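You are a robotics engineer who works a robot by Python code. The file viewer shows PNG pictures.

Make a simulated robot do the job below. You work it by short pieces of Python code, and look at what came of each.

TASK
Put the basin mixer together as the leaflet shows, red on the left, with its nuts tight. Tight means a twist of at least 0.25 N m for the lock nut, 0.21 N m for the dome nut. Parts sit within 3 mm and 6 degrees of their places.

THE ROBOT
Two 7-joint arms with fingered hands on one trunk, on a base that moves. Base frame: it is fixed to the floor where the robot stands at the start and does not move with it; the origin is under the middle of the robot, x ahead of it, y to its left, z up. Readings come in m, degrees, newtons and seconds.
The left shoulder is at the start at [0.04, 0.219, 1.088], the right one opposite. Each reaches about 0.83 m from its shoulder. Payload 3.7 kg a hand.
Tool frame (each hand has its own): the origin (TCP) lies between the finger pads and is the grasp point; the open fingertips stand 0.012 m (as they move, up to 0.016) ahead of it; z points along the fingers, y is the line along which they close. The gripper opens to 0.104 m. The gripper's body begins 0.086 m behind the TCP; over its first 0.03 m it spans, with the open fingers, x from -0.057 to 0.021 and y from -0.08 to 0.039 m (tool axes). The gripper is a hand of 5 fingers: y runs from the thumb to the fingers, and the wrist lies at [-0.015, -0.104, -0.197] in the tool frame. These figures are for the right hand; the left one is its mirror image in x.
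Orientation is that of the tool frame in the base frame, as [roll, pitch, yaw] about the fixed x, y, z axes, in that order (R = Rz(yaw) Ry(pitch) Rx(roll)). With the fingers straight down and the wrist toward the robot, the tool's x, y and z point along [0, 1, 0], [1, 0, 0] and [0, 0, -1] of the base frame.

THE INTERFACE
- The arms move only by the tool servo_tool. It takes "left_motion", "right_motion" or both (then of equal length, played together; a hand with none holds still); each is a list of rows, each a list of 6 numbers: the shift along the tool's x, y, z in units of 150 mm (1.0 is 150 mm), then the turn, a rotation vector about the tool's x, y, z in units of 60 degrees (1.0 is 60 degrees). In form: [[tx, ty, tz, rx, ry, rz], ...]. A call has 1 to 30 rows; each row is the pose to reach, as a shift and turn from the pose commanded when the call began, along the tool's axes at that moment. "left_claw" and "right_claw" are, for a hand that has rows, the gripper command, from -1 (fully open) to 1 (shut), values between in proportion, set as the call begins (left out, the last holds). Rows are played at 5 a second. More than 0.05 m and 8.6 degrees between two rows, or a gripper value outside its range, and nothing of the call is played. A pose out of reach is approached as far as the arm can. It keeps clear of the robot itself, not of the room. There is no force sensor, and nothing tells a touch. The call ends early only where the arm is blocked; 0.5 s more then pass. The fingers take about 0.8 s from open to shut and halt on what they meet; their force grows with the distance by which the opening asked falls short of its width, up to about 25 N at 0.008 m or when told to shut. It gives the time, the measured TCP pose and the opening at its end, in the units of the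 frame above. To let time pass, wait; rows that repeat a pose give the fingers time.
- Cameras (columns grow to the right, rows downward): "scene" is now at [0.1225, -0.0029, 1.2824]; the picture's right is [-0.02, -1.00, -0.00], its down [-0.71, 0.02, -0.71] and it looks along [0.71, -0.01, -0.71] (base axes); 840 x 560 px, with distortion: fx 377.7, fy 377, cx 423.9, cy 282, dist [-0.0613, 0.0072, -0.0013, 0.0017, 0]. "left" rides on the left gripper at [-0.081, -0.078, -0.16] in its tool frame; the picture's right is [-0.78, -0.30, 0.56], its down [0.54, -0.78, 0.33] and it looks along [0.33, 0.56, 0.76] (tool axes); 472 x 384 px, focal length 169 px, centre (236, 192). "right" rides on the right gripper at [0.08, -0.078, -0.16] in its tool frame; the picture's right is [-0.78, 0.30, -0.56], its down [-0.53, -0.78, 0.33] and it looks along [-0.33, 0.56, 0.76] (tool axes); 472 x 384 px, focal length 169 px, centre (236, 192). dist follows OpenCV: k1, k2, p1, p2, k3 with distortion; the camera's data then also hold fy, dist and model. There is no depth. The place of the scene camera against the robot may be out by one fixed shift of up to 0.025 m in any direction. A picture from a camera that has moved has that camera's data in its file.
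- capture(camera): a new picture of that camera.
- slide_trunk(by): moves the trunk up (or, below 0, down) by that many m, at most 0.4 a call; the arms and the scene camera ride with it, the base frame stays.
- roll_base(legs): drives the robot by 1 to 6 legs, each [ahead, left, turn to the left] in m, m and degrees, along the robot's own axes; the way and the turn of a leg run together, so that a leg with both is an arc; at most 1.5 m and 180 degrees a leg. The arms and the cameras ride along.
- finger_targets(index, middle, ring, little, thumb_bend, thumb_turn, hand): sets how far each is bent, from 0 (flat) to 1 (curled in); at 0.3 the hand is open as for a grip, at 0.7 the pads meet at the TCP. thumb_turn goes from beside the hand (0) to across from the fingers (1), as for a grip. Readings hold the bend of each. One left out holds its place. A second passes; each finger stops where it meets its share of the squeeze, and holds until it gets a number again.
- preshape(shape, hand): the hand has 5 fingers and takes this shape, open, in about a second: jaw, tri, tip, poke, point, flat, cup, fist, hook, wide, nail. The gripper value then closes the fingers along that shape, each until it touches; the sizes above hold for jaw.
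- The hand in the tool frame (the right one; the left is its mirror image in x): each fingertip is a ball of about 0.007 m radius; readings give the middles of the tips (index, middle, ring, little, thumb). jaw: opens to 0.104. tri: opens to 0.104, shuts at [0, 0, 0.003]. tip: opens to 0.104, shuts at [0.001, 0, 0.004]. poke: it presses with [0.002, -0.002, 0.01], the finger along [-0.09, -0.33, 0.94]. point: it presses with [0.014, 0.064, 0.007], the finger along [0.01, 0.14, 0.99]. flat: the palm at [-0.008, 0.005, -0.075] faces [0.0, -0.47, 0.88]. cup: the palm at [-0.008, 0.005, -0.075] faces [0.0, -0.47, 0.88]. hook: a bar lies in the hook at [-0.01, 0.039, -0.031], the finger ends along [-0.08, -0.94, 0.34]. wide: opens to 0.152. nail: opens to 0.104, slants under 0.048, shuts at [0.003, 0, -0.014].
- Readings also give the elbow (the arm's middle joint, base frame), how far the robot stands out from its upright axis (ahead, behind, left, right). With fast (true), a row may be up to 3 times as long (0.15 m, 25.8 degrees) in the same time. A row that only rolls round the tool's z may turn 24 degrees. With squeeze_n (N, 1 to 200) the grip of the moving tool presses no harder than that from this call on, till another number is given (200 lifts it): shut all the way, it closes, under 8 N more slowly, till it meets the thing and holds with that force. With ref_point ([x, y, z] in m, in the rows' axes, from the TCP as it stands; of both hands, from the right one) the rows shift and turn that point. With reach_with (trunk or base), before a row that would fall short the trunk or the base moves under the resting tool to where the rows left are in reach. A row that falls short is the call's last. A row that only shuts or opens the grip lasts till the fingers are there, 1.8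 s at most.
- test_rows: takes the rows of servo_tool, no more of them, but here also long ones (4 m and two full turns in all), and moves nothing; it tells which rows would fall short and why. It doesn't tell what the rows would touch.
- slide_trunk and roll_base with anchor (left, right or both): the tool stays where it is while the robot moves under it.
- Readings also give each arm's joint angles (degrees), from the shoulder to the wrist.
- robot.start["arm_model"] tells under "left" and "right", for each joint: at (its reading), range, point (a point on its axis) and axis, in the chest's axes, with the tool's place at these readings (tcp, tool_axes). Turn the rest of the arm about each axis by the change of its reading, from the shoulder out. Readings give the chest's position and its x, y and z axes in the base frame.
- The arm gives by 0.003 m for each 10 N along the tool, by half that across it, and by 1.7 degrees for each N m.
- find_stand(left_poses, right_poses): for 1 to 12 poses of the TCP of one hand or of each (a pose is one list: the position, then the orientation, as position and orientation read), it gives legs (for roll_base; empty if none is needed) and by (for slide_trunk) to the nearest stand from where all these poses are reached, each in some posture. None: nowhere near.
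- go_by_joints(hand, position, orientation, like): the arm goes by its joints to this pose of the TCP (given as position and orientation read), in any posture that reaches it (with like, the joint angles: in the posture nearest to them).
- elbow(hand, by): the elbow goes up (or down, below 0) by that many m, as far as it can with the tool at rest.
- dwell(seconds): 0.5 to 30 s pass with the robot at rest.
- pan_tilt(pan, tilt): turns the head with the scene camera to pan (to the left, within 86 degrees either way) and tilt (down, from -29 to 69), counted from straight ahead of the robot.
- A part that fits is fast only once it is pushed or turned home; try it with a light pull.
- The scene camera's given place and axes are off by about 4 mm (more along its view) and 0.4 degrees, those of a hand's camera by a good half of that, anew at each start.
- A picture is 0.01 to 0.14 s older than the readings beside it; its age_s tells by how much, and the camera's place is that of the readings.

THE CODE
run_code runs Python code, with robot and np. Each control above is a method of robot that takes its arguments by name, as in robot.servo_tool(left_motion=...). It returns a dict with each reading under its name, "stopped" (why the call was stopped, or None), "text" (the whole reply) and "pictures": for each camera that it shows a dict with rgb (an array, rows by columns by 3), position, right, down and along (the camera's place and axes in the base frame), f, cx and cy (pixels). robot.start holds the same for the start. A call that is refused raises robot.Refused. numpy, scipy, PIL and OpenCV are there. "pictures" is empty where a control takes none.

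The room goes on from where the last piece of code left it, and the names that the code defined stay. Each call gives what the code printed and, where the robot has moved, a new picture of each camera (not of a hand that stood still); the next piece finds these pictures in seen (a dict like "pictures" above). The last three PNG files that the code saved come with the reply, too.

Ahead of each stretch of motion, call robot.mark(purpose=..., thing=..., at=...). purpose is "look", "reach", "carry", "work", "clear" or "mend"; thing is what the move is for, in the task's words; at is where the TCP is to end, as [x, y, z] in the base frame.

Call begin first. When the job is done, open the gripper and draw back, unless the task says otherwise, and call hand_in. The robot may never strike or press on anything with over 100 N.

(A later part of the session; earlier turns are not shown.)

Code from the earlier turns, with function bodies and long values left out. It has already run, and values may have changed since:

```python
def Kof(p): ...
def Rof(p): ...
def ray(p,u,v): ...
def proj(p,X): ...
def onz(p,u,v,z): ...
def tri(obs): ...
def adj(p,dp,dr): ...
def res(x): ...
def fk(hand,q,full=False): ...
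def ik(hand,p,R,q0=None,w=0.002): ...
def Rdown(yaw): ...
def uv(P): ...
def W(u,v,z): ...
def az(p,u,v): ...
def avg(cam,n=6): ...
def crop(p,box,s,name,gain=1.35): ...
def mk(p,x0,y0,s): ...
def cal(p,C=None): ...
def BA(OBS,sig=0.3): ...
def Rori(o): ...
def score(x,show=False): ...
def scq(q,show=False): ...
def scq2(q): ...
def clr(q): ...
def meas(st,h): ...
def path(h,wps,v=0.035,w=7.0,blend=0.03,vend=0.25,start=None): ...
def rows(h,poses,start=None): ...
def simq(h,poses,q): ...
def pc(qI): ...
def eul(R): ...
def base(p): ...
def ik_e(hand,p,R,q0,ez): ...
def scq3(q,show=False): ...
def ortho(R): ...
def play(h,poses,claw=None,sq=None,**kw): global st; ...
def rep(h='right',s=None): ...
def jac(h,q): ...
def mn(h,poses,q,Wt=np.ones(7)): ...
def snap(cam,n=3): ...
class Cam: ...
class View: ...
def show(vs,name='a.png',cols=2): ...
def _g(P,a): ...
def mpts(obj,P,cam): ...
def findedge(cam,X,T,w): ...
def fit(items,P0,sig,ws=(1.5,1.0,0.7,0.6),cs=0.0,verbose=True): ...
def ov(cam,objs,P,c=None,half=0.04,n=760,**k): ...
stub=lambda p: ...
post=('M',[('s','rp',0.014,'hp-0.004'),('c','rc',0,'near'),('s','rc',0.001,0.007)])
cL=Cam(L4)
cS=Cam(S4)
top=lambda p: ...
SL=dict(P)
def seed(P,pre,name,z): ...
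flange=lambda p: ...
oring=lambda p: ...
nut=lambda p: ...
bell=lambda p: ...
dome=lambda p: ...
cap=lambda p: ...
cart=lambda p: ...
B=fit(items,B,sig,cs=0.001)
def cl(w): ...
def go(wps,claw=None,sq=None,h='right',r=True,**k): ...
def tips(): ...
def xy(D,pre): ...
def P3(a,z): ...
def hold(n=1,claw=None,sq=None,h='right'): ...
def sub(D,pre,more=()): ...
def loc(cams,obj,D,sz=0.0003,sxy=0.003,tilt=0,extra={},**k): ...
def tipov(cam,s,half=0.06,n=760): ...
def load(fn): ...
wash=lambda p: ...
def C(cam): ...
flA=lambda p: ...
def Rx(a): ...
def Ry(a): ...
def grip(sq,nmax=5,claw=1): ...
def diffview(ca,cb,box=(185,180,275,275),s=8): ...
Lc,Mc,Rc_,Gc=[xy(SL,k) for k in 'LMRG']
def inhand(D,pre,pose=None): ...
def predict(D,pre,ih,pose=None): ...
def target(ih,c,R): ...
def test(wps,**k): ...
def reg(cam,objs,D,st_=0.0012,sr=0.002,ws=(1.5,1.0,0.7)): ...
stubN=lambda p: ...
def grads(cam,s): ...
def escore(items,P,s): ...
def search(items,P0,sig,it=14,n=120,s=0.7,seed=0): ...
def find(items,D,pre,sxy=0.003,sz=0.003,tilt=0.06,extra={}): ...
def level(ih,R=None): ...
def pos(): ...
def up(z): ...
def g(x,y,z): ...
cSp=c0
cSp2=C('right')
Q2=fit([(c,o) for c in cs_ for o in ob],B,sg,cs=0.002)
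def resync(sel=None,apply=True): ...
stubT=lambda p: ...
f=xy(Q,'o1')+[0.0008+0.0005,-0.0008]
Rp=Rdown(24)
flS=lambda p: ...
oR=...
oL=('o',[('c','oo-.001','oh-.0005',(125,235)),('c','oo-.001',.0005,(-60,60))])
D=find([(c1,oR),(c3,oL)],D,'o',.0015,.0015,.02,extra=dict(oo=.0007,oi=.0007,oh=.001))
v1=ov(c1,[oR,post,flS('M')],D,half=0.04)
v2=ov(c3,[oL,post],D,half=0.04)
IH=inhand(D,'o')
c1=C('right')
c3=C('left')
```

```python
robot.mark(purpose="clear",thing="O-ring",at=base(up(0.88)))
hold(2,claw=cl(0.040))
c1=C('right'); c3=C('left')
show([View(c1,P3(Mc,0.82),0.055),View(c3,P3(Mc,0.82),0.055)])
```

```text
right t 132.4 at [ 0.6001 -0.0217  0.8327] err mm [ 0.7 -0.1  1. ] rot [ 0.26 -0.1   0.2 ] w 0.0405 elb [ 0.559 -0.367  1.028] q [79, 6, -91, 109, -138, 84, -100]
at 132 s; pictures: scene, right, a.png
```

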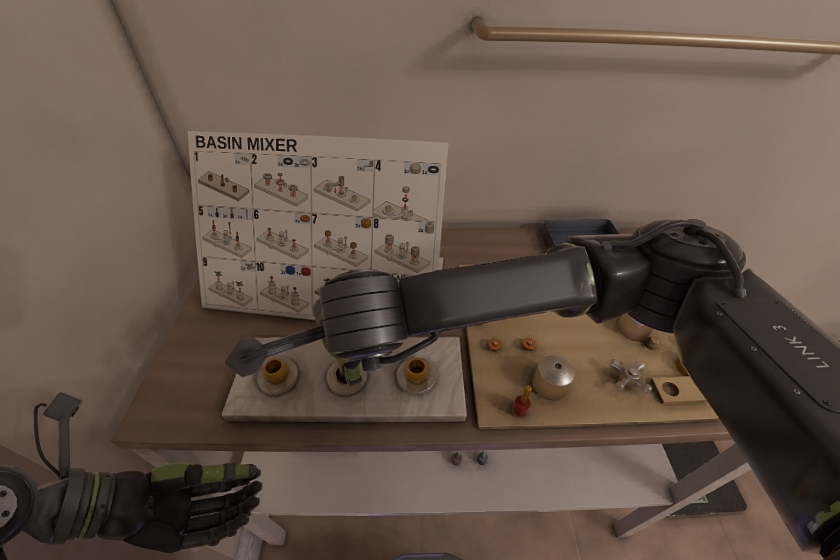

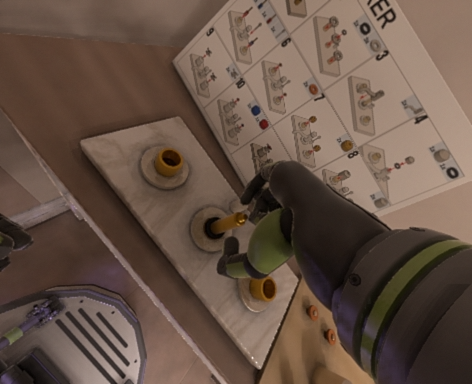

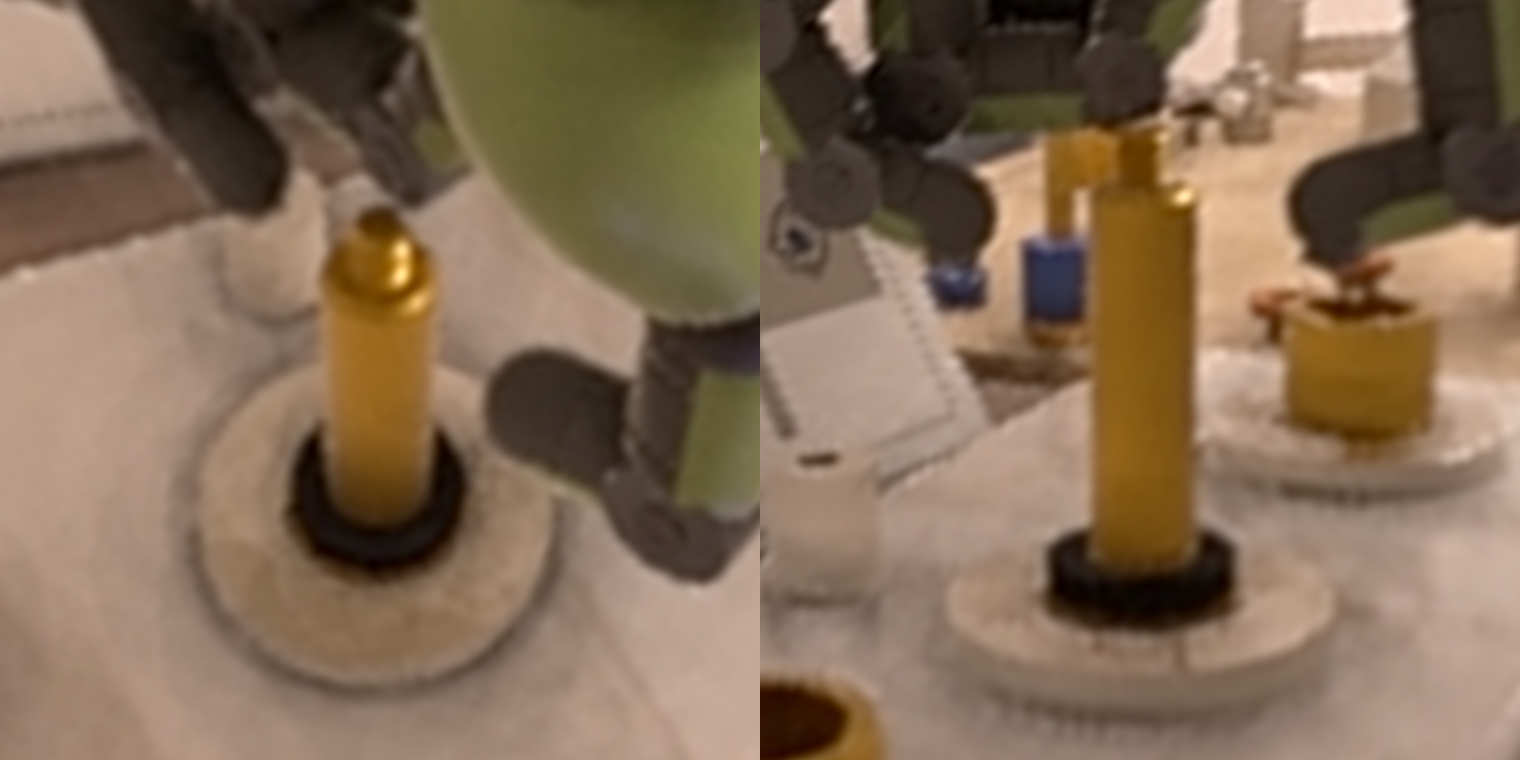

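```python
c2=C('scene')
ca=Cam(cSp.p); cb=Cam(cSp2.p)
for c in (ca,cb): reg(c,[nut('n1'),nut('n2'),oring('o2')],{**Q2,'oh':.0083},sr=1e-4)
sp=('s',[('c','si','sH','all'),('c','so','sH','far'),('c','so',0,'near'),('s','so',.004,'sH-.004')])
Dsp=dict(sx=.8083,sy=-.6618,sz=.7655,si=.008,so=.016,sH=.054)
Dsp=search([(c,sp) for c in (ca,cb,cS)],Dsp,dict(sx=.002,sy=.002,si=.001,so=.001,sH=.003))
Dsp=fit([(c,sp) for c in (ca,cb,cS)],Dsp,dict(sx=.002,sy=.002,sz=.0003,si=.001,so=.001,sH=.003),ws=(.8,.6))
show([ov(ca,[sp],Dsp,(.79,-.66,.795),.06),ov(cS,[sp],Dsp,(.75,-.66,.795),.09),ov(cb,[sp],Dsp,(.79,-.66,.795),.06),ov(cL,[sp],Dsp,(.75,-.66,.795),.11)])
```

```text
reg right [ 0.4  0.6  1.1 -0.  -0.   0. ] med 0.18 n 222/232
reg right [-0.5  1.1  0.7 -0.   0.   0. ] med 0.18 n 211/231
sx=812.8(0.2) sy=-664.6(0.4) sz=765.3(0.3) si=7.7(0.1) so=16.4(0.1) sH=53.9(0.3) | med res 0.14 px
at 132 s; pictures: a.png
```

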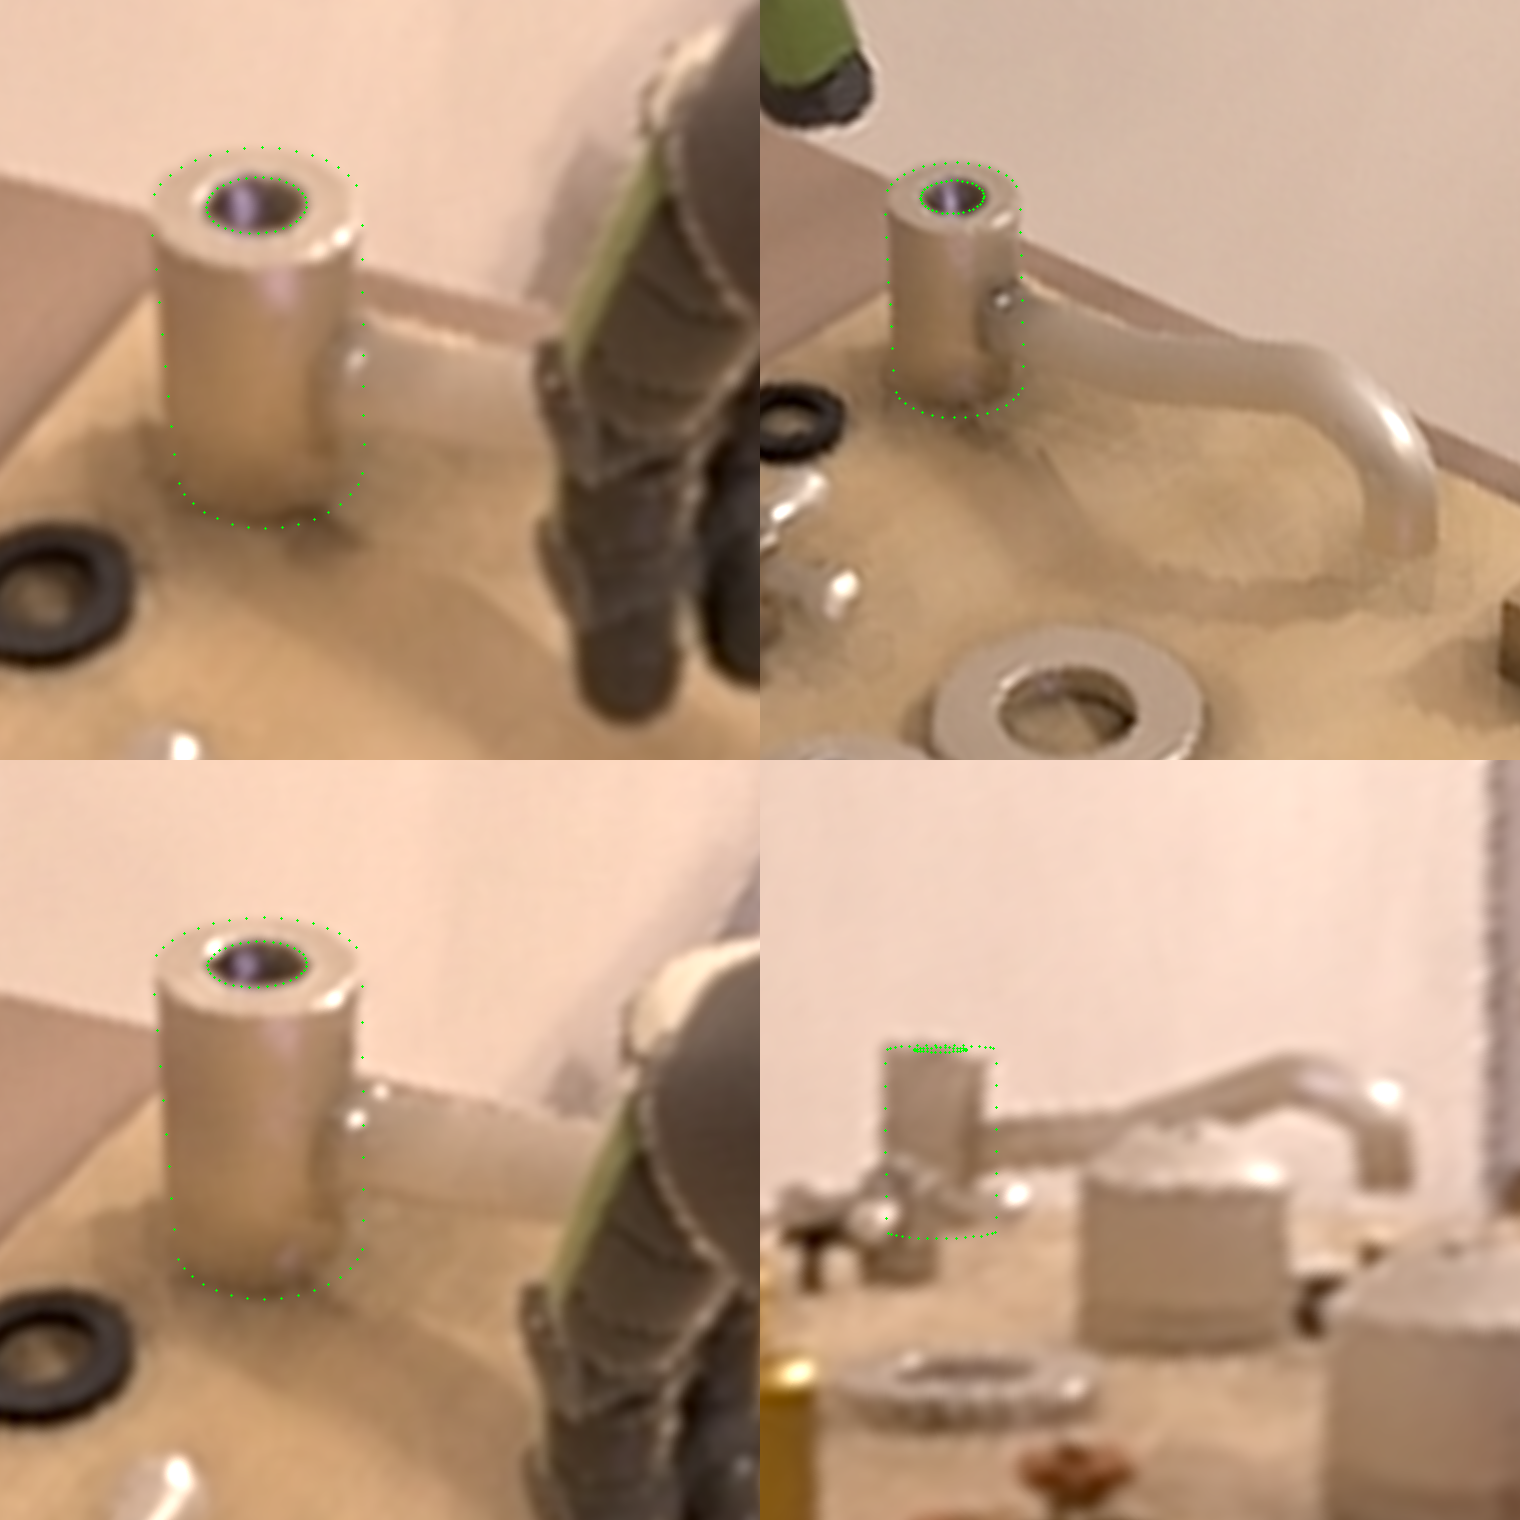

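```python
v1=View(cS,(.75,-.66,.795),.09); v2=View(cL,(.75,-.66,.795),.11)
def tri2(obs):
    A=np.zeros((3,3));b=np.zeros(3)
    for v,x,y in obs:
        r=v.pt(x,y)-v.cam.o; r/=np.linalg.norm(r); M=np.eye(3)-np.outer(r,r); A+=M; b+=M@v.cam.o
    return np.linalg.solve(A,b)
o_=tri2([(v1,1400-760,545),(v2,1385-760,1188-760)]); b_=tri2([(v1,954-760,197),(v2,936-760,1047-760)])
print(o_,b_,np.degrees(np.arctan2(*(o_-b_)[1::-1])))
s0_=np.array([Dsp['sx'],Dsp['sy']])
for yaw in (-40,-30,-20,-10,0,10):
    R_=Rdown(yaw); print(yaw,end=' ')
    test([(up(0.89),None),(P3(s0_,0.89),R_,0.04),(P3(s0_,0.812),None),(P3(s0_,0.93),None),(P3(Mc,0.93),None,.04),(P3(Mc,0.84),None)])
```

```text
[ 0.676  -0.661   0.7825] [ 0.8136 -0.665   0.8196] 178.35376324607265
-40 46 every row is in reach
-30 46 every row is in reach
-20 46 every row is in reach
-10 46 every row is in reach
0 46 right hand would fall short: row 10, 11, 12, 13, 14 (row 10: joint 7 at its end (1 is at the shoulder); short by 0.045 m and 1.0 degrees; another posture of the arm reaches the last pose; with reach_with the robot looks for a place from which the rows are in reach)
10 46 right hand would fall short: row 9, 10, 11, 12, 13, 14, 15 (row 9: joint 7 at its end (1 is at the shoulder); short by 0.037 m and 0.0 degrees; another posture of the arm reaches the last pose; with reach_with the robot looks for a place from which the rows are in reach)
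at 132 s; pictures: scene
```

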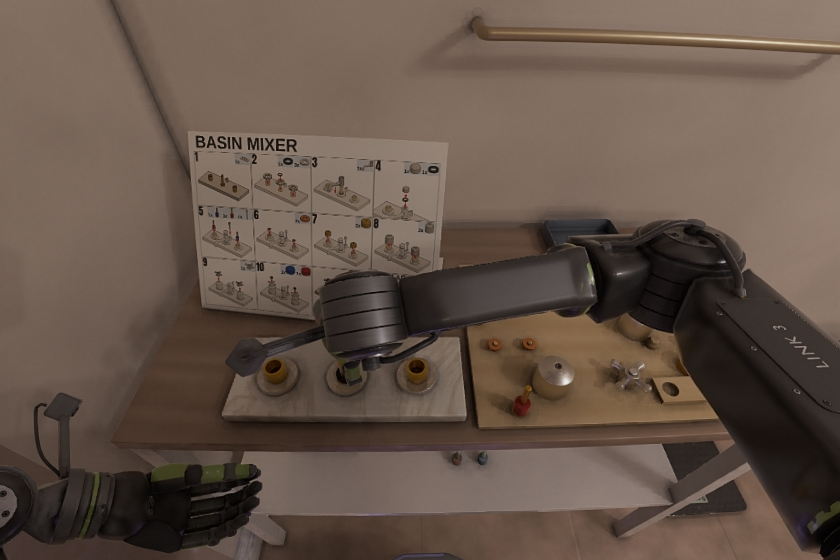

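```python
Rg=Rdown(-28); f=s0_+[0.0005,0]
robot.mark(purpose="reach",thing="spout",at=base(P3(f,0.814)))
go([(up(0.88),None,0.02),((0.62,-0.08,0.90),None,0.03),(P3(f+[-0.02,0.04],0.90),Rg,0.045),(P3(f,0.875),None,0.03)])
st=robot.preshape(shape='tri',hand='right')
go([(P3(f,0.845),None,0.01)],claw=cl(0.050),sq=25); print(tips())
c1=C('right')
reg(c1,[nut('n1'),oring('o2'),('b2',[('c','br','bh','all')])],{**Q2,'oh':.0083},sr=1e-4)
spR=('s',[('c','si','sH','all'),('c','so','sH',(-120,200)),('c','so',0,(-70,20))])
Q=find([(c1,spR)],Dsp,'s',.0015,.0001,0)
show([ov(c1,[spR],Q,(.81,-.665,.80),.06),ov(C('scene'),[sp],Q,(.79,-.66,.80),.09)])
```

```text
right t 137.5 at [ 0.8132 -0.6649  0.8751] err mm [-0.1 -0.3  0.1] rot [ 0.22 -0.01 -0.1 ] w 0.0405 elb [ 0.422 -0.615  1.061] q [81, 59, -76, 61, -116, 61, -146]
right t 140.2 at [ 0.8137 -0.6646  0.8461] err mm [0.4 0.  1.1] rot [ 0.22 -0.01 -0.1 ] w 0.0502 elb [ 0.418 -0.616  1.053] q [78, 58, -77, 60, -117, 57, -145]
[[ 0.0087  0.0313  0.0032]
 [-0.0088  0.0316  0.0039]
 [-0.0246 -0.0071 -0.0552]
 [-0.0358 -0.009  -0.0624]
 [-0.0002 -0.0332  0.0022]]
reg right [ 0.3  0.3 -0.   0.  -0.   0. ] med 0.12 n 64/64
sx=812.7(0.1) sy=-664.6(0.1) sz=765.3(0.1) | med res 0.19 px
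at 140 s; pictures: scene, right, a.png
```

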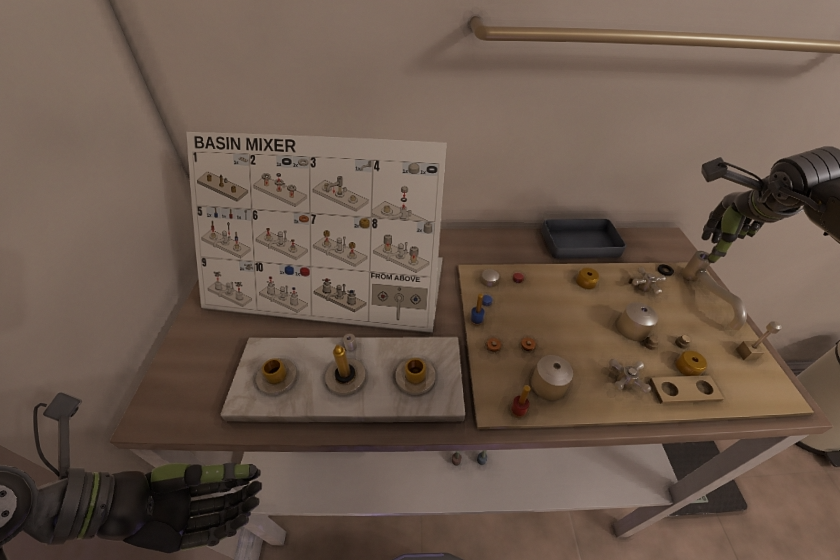

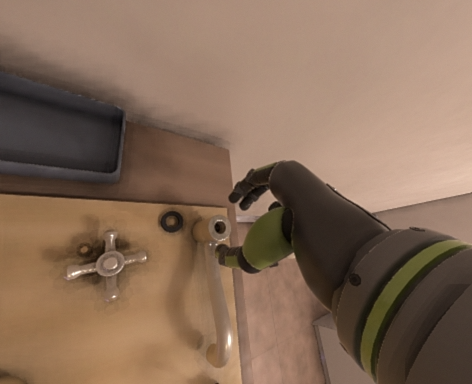

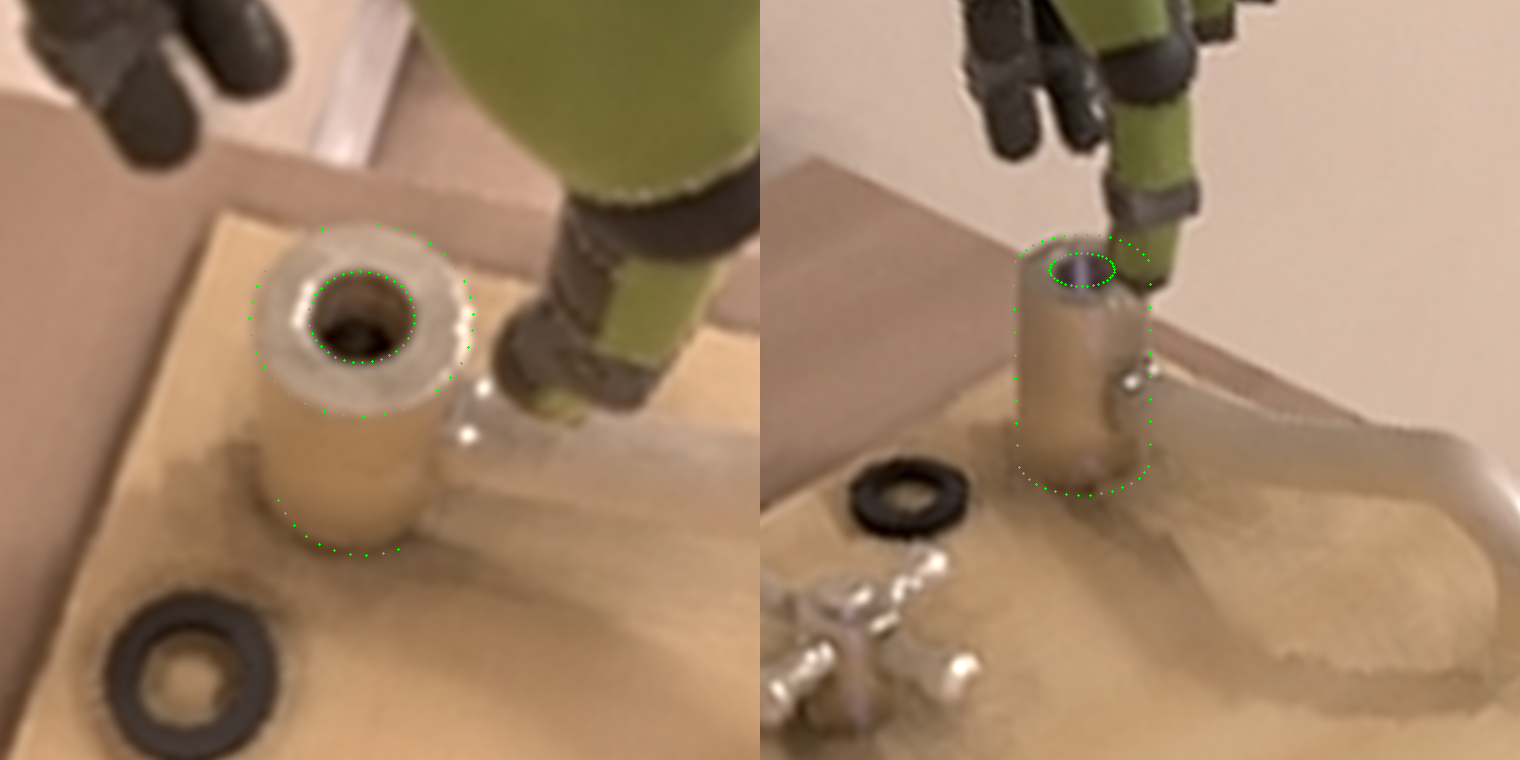

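```python
cH2=c1
f=xy(Q,'s')
go([(P3(f,0.8125),None,0.01)])
grip(25); rep()
c0=C('right')
robot.mark(purpose="carry",thing="spout",at=base(P3(Mc,0.842)))
go([(P3(f,0.83),None,0.007),(P3(f,0.885),None,0.015)]); print(tips()[[0,1,4]])
c4=C('right'); c2=C('scene'); c3=C('left')
show(diffview(c0,c4,(175,190,275,384),4)+[View(c2,(.76,-.66,.87),0.1),View(c3,(.76,-.66,.87),0.1)])
```

```text
right t 141.5 at [ 0.8143 -0.6651  0.8116] err mm [ 1.6 -0.5 -0.9] rot [ 0.22 -0.01 -0.1 ] w 0.0506 elb [ 0.423 -0.612  1.043] q [74, 58, -78, 59, -117, 53, -144]
right t 143.4 at [ 0.8139 -0.6655  0.8116] err mm [ 1.2 -0.9 -0.9] rot [ 0.22 -0.01 -0.1 ] w 0.0218 elb [ 0.425 -0.612  1.039] q [74, 58, -78, 59, -118, 53, -143]
 w 0.0206
[[ 0.0089  0.0185  0.0035]
 [-0.0083  0.0133  0.0027]
 [-0.0007 -0.0218  0.0032]]
right t 143.9 at [ 0.8143 -0.6655  0.8118] err mm [ 1.6 -0.9 -0.7] rot [ 0.22 -0.01 -0.2 ] w 0.0206 elb [ 0.425 -0.612  1.039] q [74, 58, -78, 59, -118, 53, -143]
right t 145.8 at [ 0.8129 -0.6659  0.8855] err mm [ 0.3 -1.3  0.5] rot [ 0.22 -0.23 -0.  ] w 0.0187 elb [ 0.42  -0.62   1.065] q [82, 59, -76, 62, -116, 62, -146]
[[ 0.0089  0.0185  0.0035]
 [-0.0109  0.0133  0.0029]
 [-0.0005 -0.0209  0.0029]]
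at 146 s; pictures: scene, right, a.png
```

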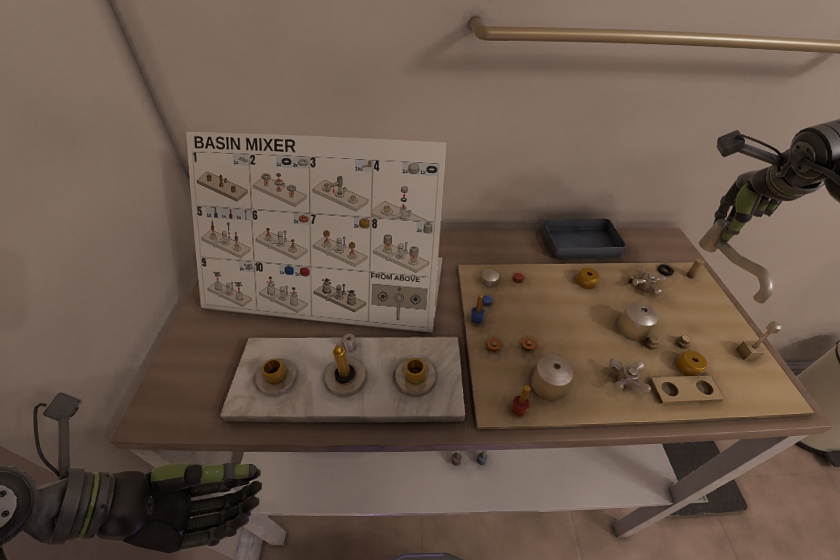

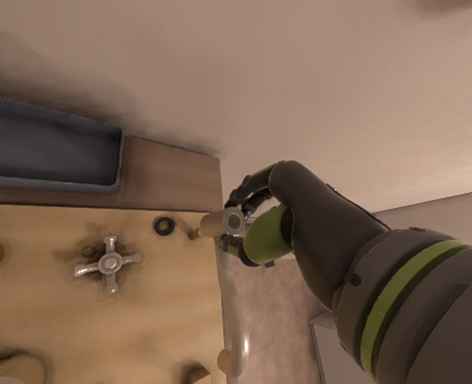

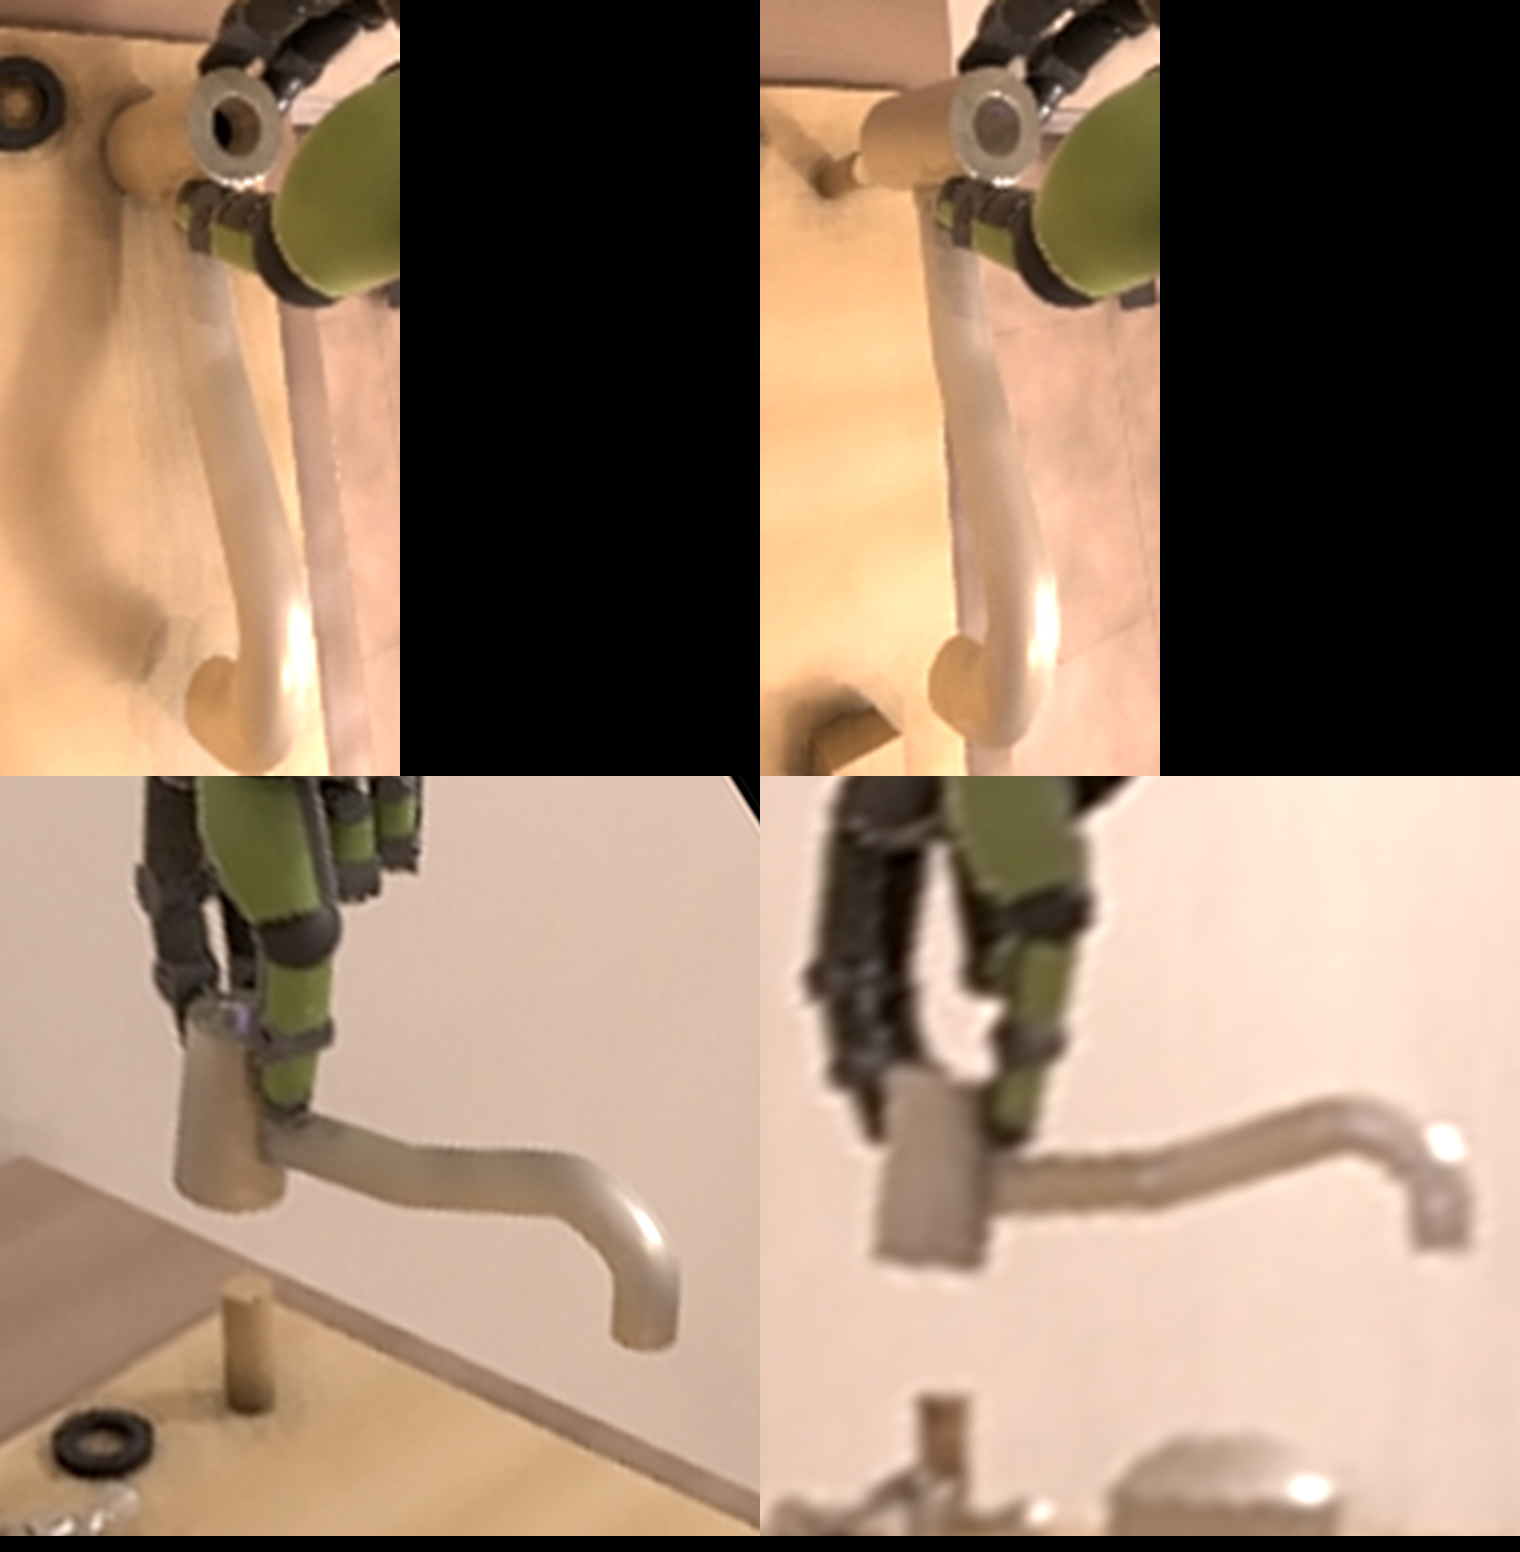

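```python
D={**SL,**B,**Q}; D['sz']+=0.885-0.8125; D['sa']=-0.04; D['sb']=0; D['sx']+=0.002
spR=('s',[('c','si','sH','all'),('c','so','sH',(-120,120)),('c','so',0,(-70,70)),('s','so',.003,.035)])
spS=('s',[('c','so',0,(-80,80)),('s','so',.003,.045,(-1,)),('c','so','sH',(190,270))])
D=find([(c4,spR),(c2,spS)],D,'s',.002,.001,.03,extra=dict(so=.0005,si=.0005))
print(inhand(D,'s'))
show([ov(c4,[spR],D,pos()-[0,0,.02],.05),ov(c2,[spS],D,pos()-[0,0,.02],.05)])
```

```text
sx=818.3(0.2) sy=-662.5(0.4) sz=837.3(0.4) sa=-105.6(4.5) sb=-48.5(5.4) so=16.1(0.1) si=8.1(0.1) | med res 0.18 px
(array([0.0045, 0.004 , 0.0477]), array([-0.0918, -0.0699, -0.9933]))
at 146 s; pictures: a.png
```

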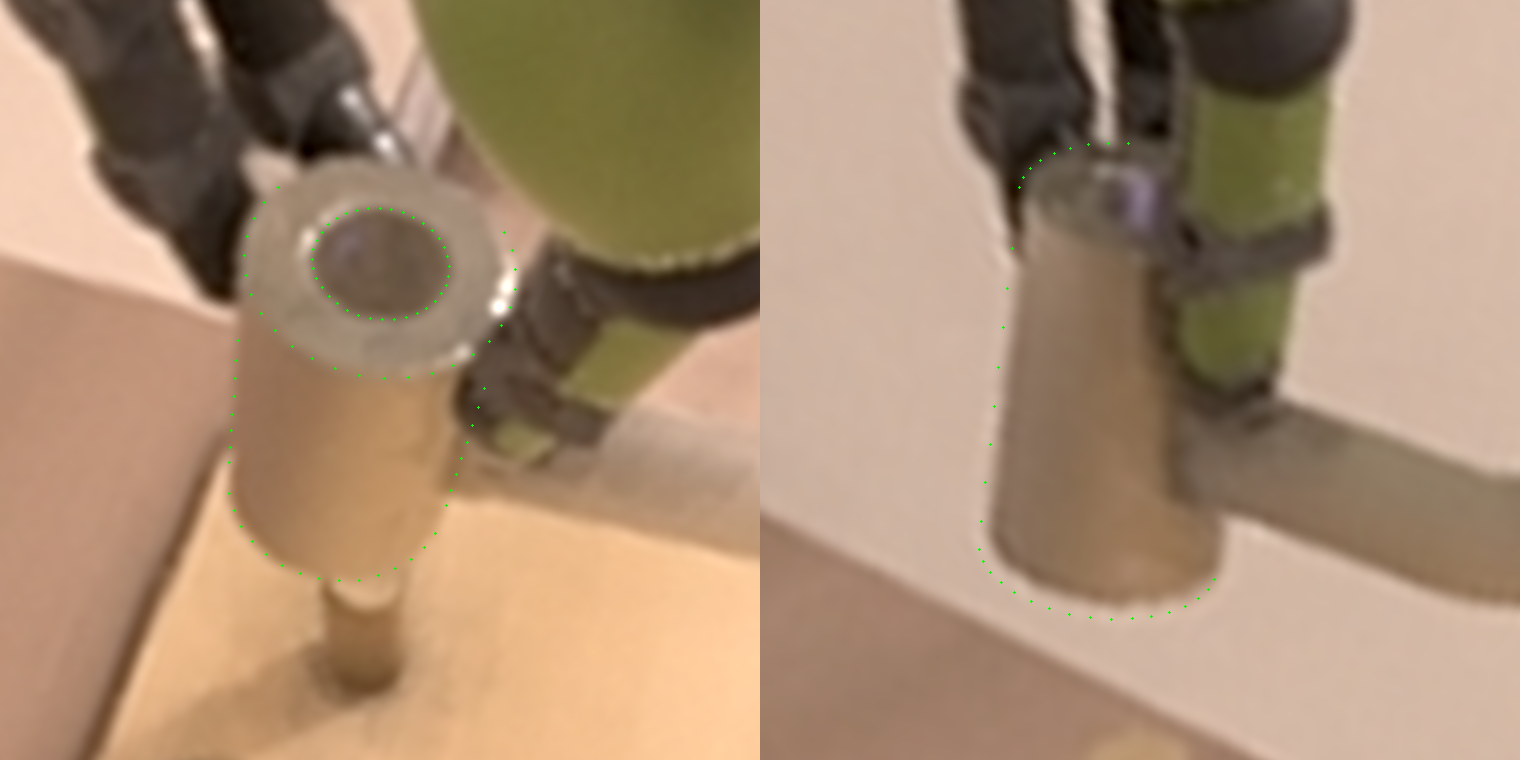

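```python
B.update({k:D[k] for k in ('so','si','sH')})
IH=inhand(D,'s'); Rp=level(IH,Rdown(-27))
wps=[((0.80,-0.63,0.925),None,0.02),(*target(IH,P3(Mc+[0.01,-0.04],0.885),Rp),0.035),(*target(IH,P3(Mc,0.88),Rp),0.02),(*target(IH,P3(Mc,0.865),Rp),0.008)]
if test(wps): go(wps)
print(tips()[[0,1,4]])
c1=C('right'); c3=C('left')
D=predict(D,'s',IH)
show([ov(c1,[spR,post],D,P3(Mc,0.87),half=0.06),ov(c3,[sp,post],D,P3(Mc,0.87),half=0.06)]+diffview(c4,c1,(175,190,275,384),4))
```

```text
26 every row is in reach
right t 152.1 at [ 0.5974 -0.0216  0.9132] err mm [-1.1 -1.   0.1] rot [ 0.23 -0.14  0.32] w 0.018 elb [ 0.541 -0.27   1.157] q [103, -12, -96, 88, -102, 104, -58]
[[ 0.0082  0.018   0.0033]
 [-0.0095  0.0123  0.0046]
 [-0.0006 -0.0202  0.0029]]
at 152 s; pictures: scene, right, a.png
```

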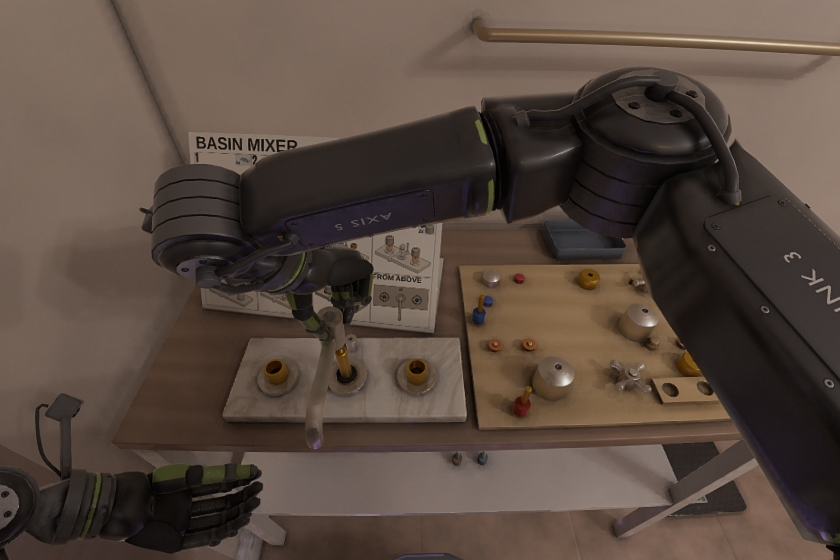

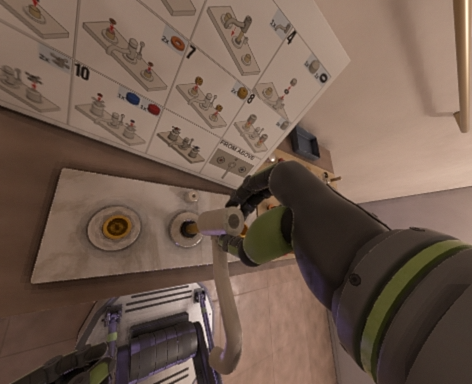

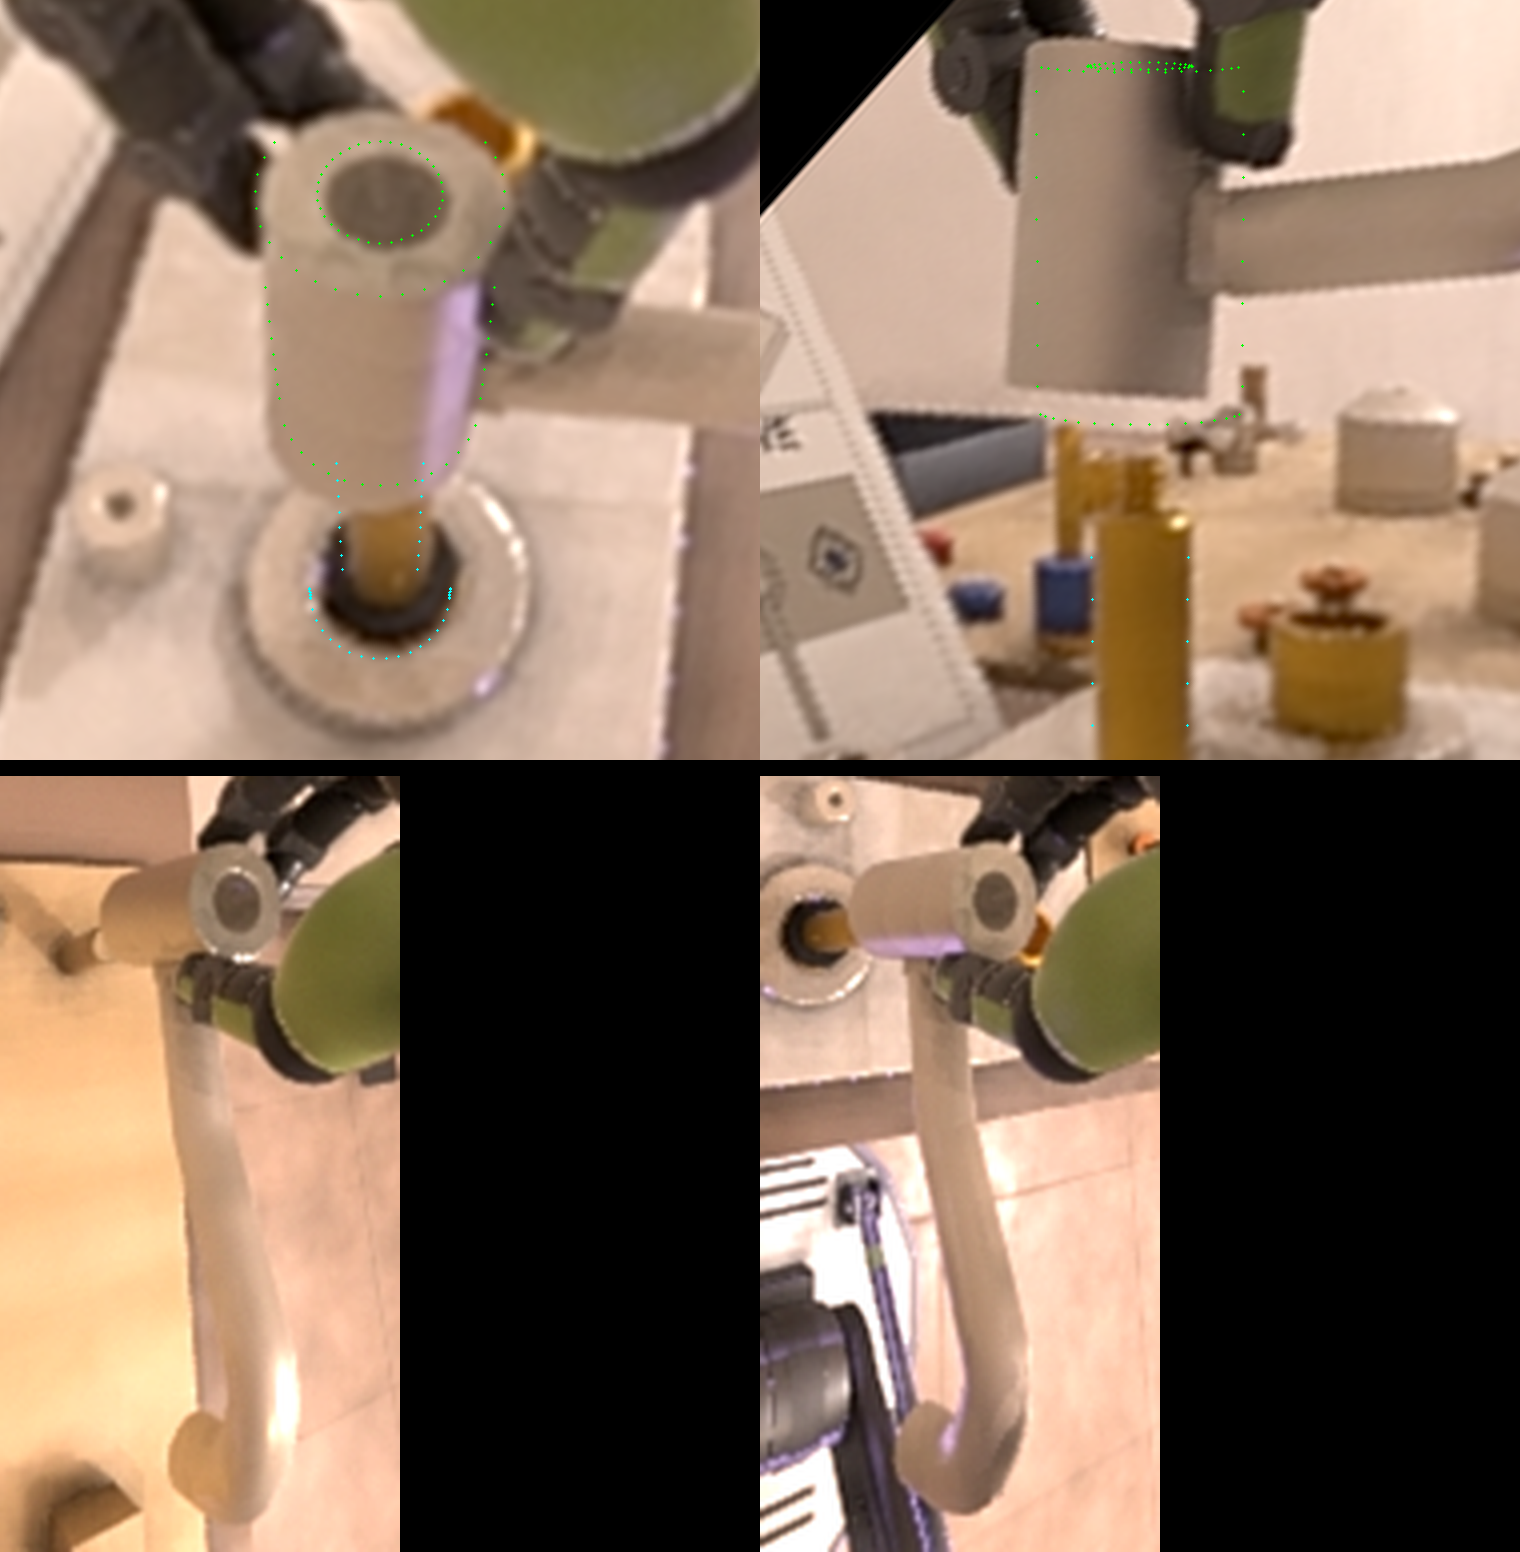

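```python
c2=C('scene')
reg(c3,[('M',[('s','rp',0.02,0.06)]),flS('M'),stubT('L')],SL,sr=1e-4,ws=(2,1.5,1,.7))
reg(c1,[flS('M'),flS('M'),flS('L'),('L',[('c','ri','hs','all')])],SL,sr=1e-3,ws=(2,1.5,1,.7))
reg(c2,[('M',[('s','rp',0.02,0.055)]),flS('L'),flS('R'),stubT('L'),stubT('R')],SL,sr=1e-3,st_=.002,ws=(2,1.5,1,.7))
spL=('s',[('c','so',0,(-80,80)),('s','so',.002,.035,(-1,)),('s','so',.002,.015,(1,)),('s','so',.03,.052,(-1,)),('c','so','sH',(-80,30))])
spS=('s',[('s','so',.003,.045,(1,)),('c','so','sH',(30,200)),('c','si','sH','all'),('c','so',0,(10,80))])
D['sx']+=0.003;D['sy']+=0.004;D['sz']+=0.002;D['sa']=-0.04;D['sb']=-0.04
D=find([(c1,spR),(c3,spL)],D,'s',.002,.002,.03)
print(inhand(D,'s'),xy(D,'s')-Mc)
show([ov(c1,[spR,flS('M')],D,P3(Mc,0.87),half=0.06),ov(c3,[spL,post],D,P3(Mc,0.87),half=0.06),ov(c2,[spS,post],D,P3(Mc,0.87),half=0.06)])
```

```text
reg left [ 0.7 -0.7 -0.  -0.  -0.   0. ] med 0.10 n 109/109
reg right [ 1.8 -0.5 -0.7 -0.4 -0.3 -0.2] med 0.20 n 153/159
reg scene [-0.6 -0.   2.2 -0.9  0.   1.8] med 0.21 n 193/202
sx=602.1(0.2) sy=-14.8(0.3) sz=866.7(0.1) sa=-47.9(4.2) sb=-68.6(6.4) | med res 0.29 px
(array([0.0111, 0.0038, 0.0454]), array([-0.1737, -0.0809, -0.9815])) [0.003 0.006]
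at 152 s; pictures: a.png
```

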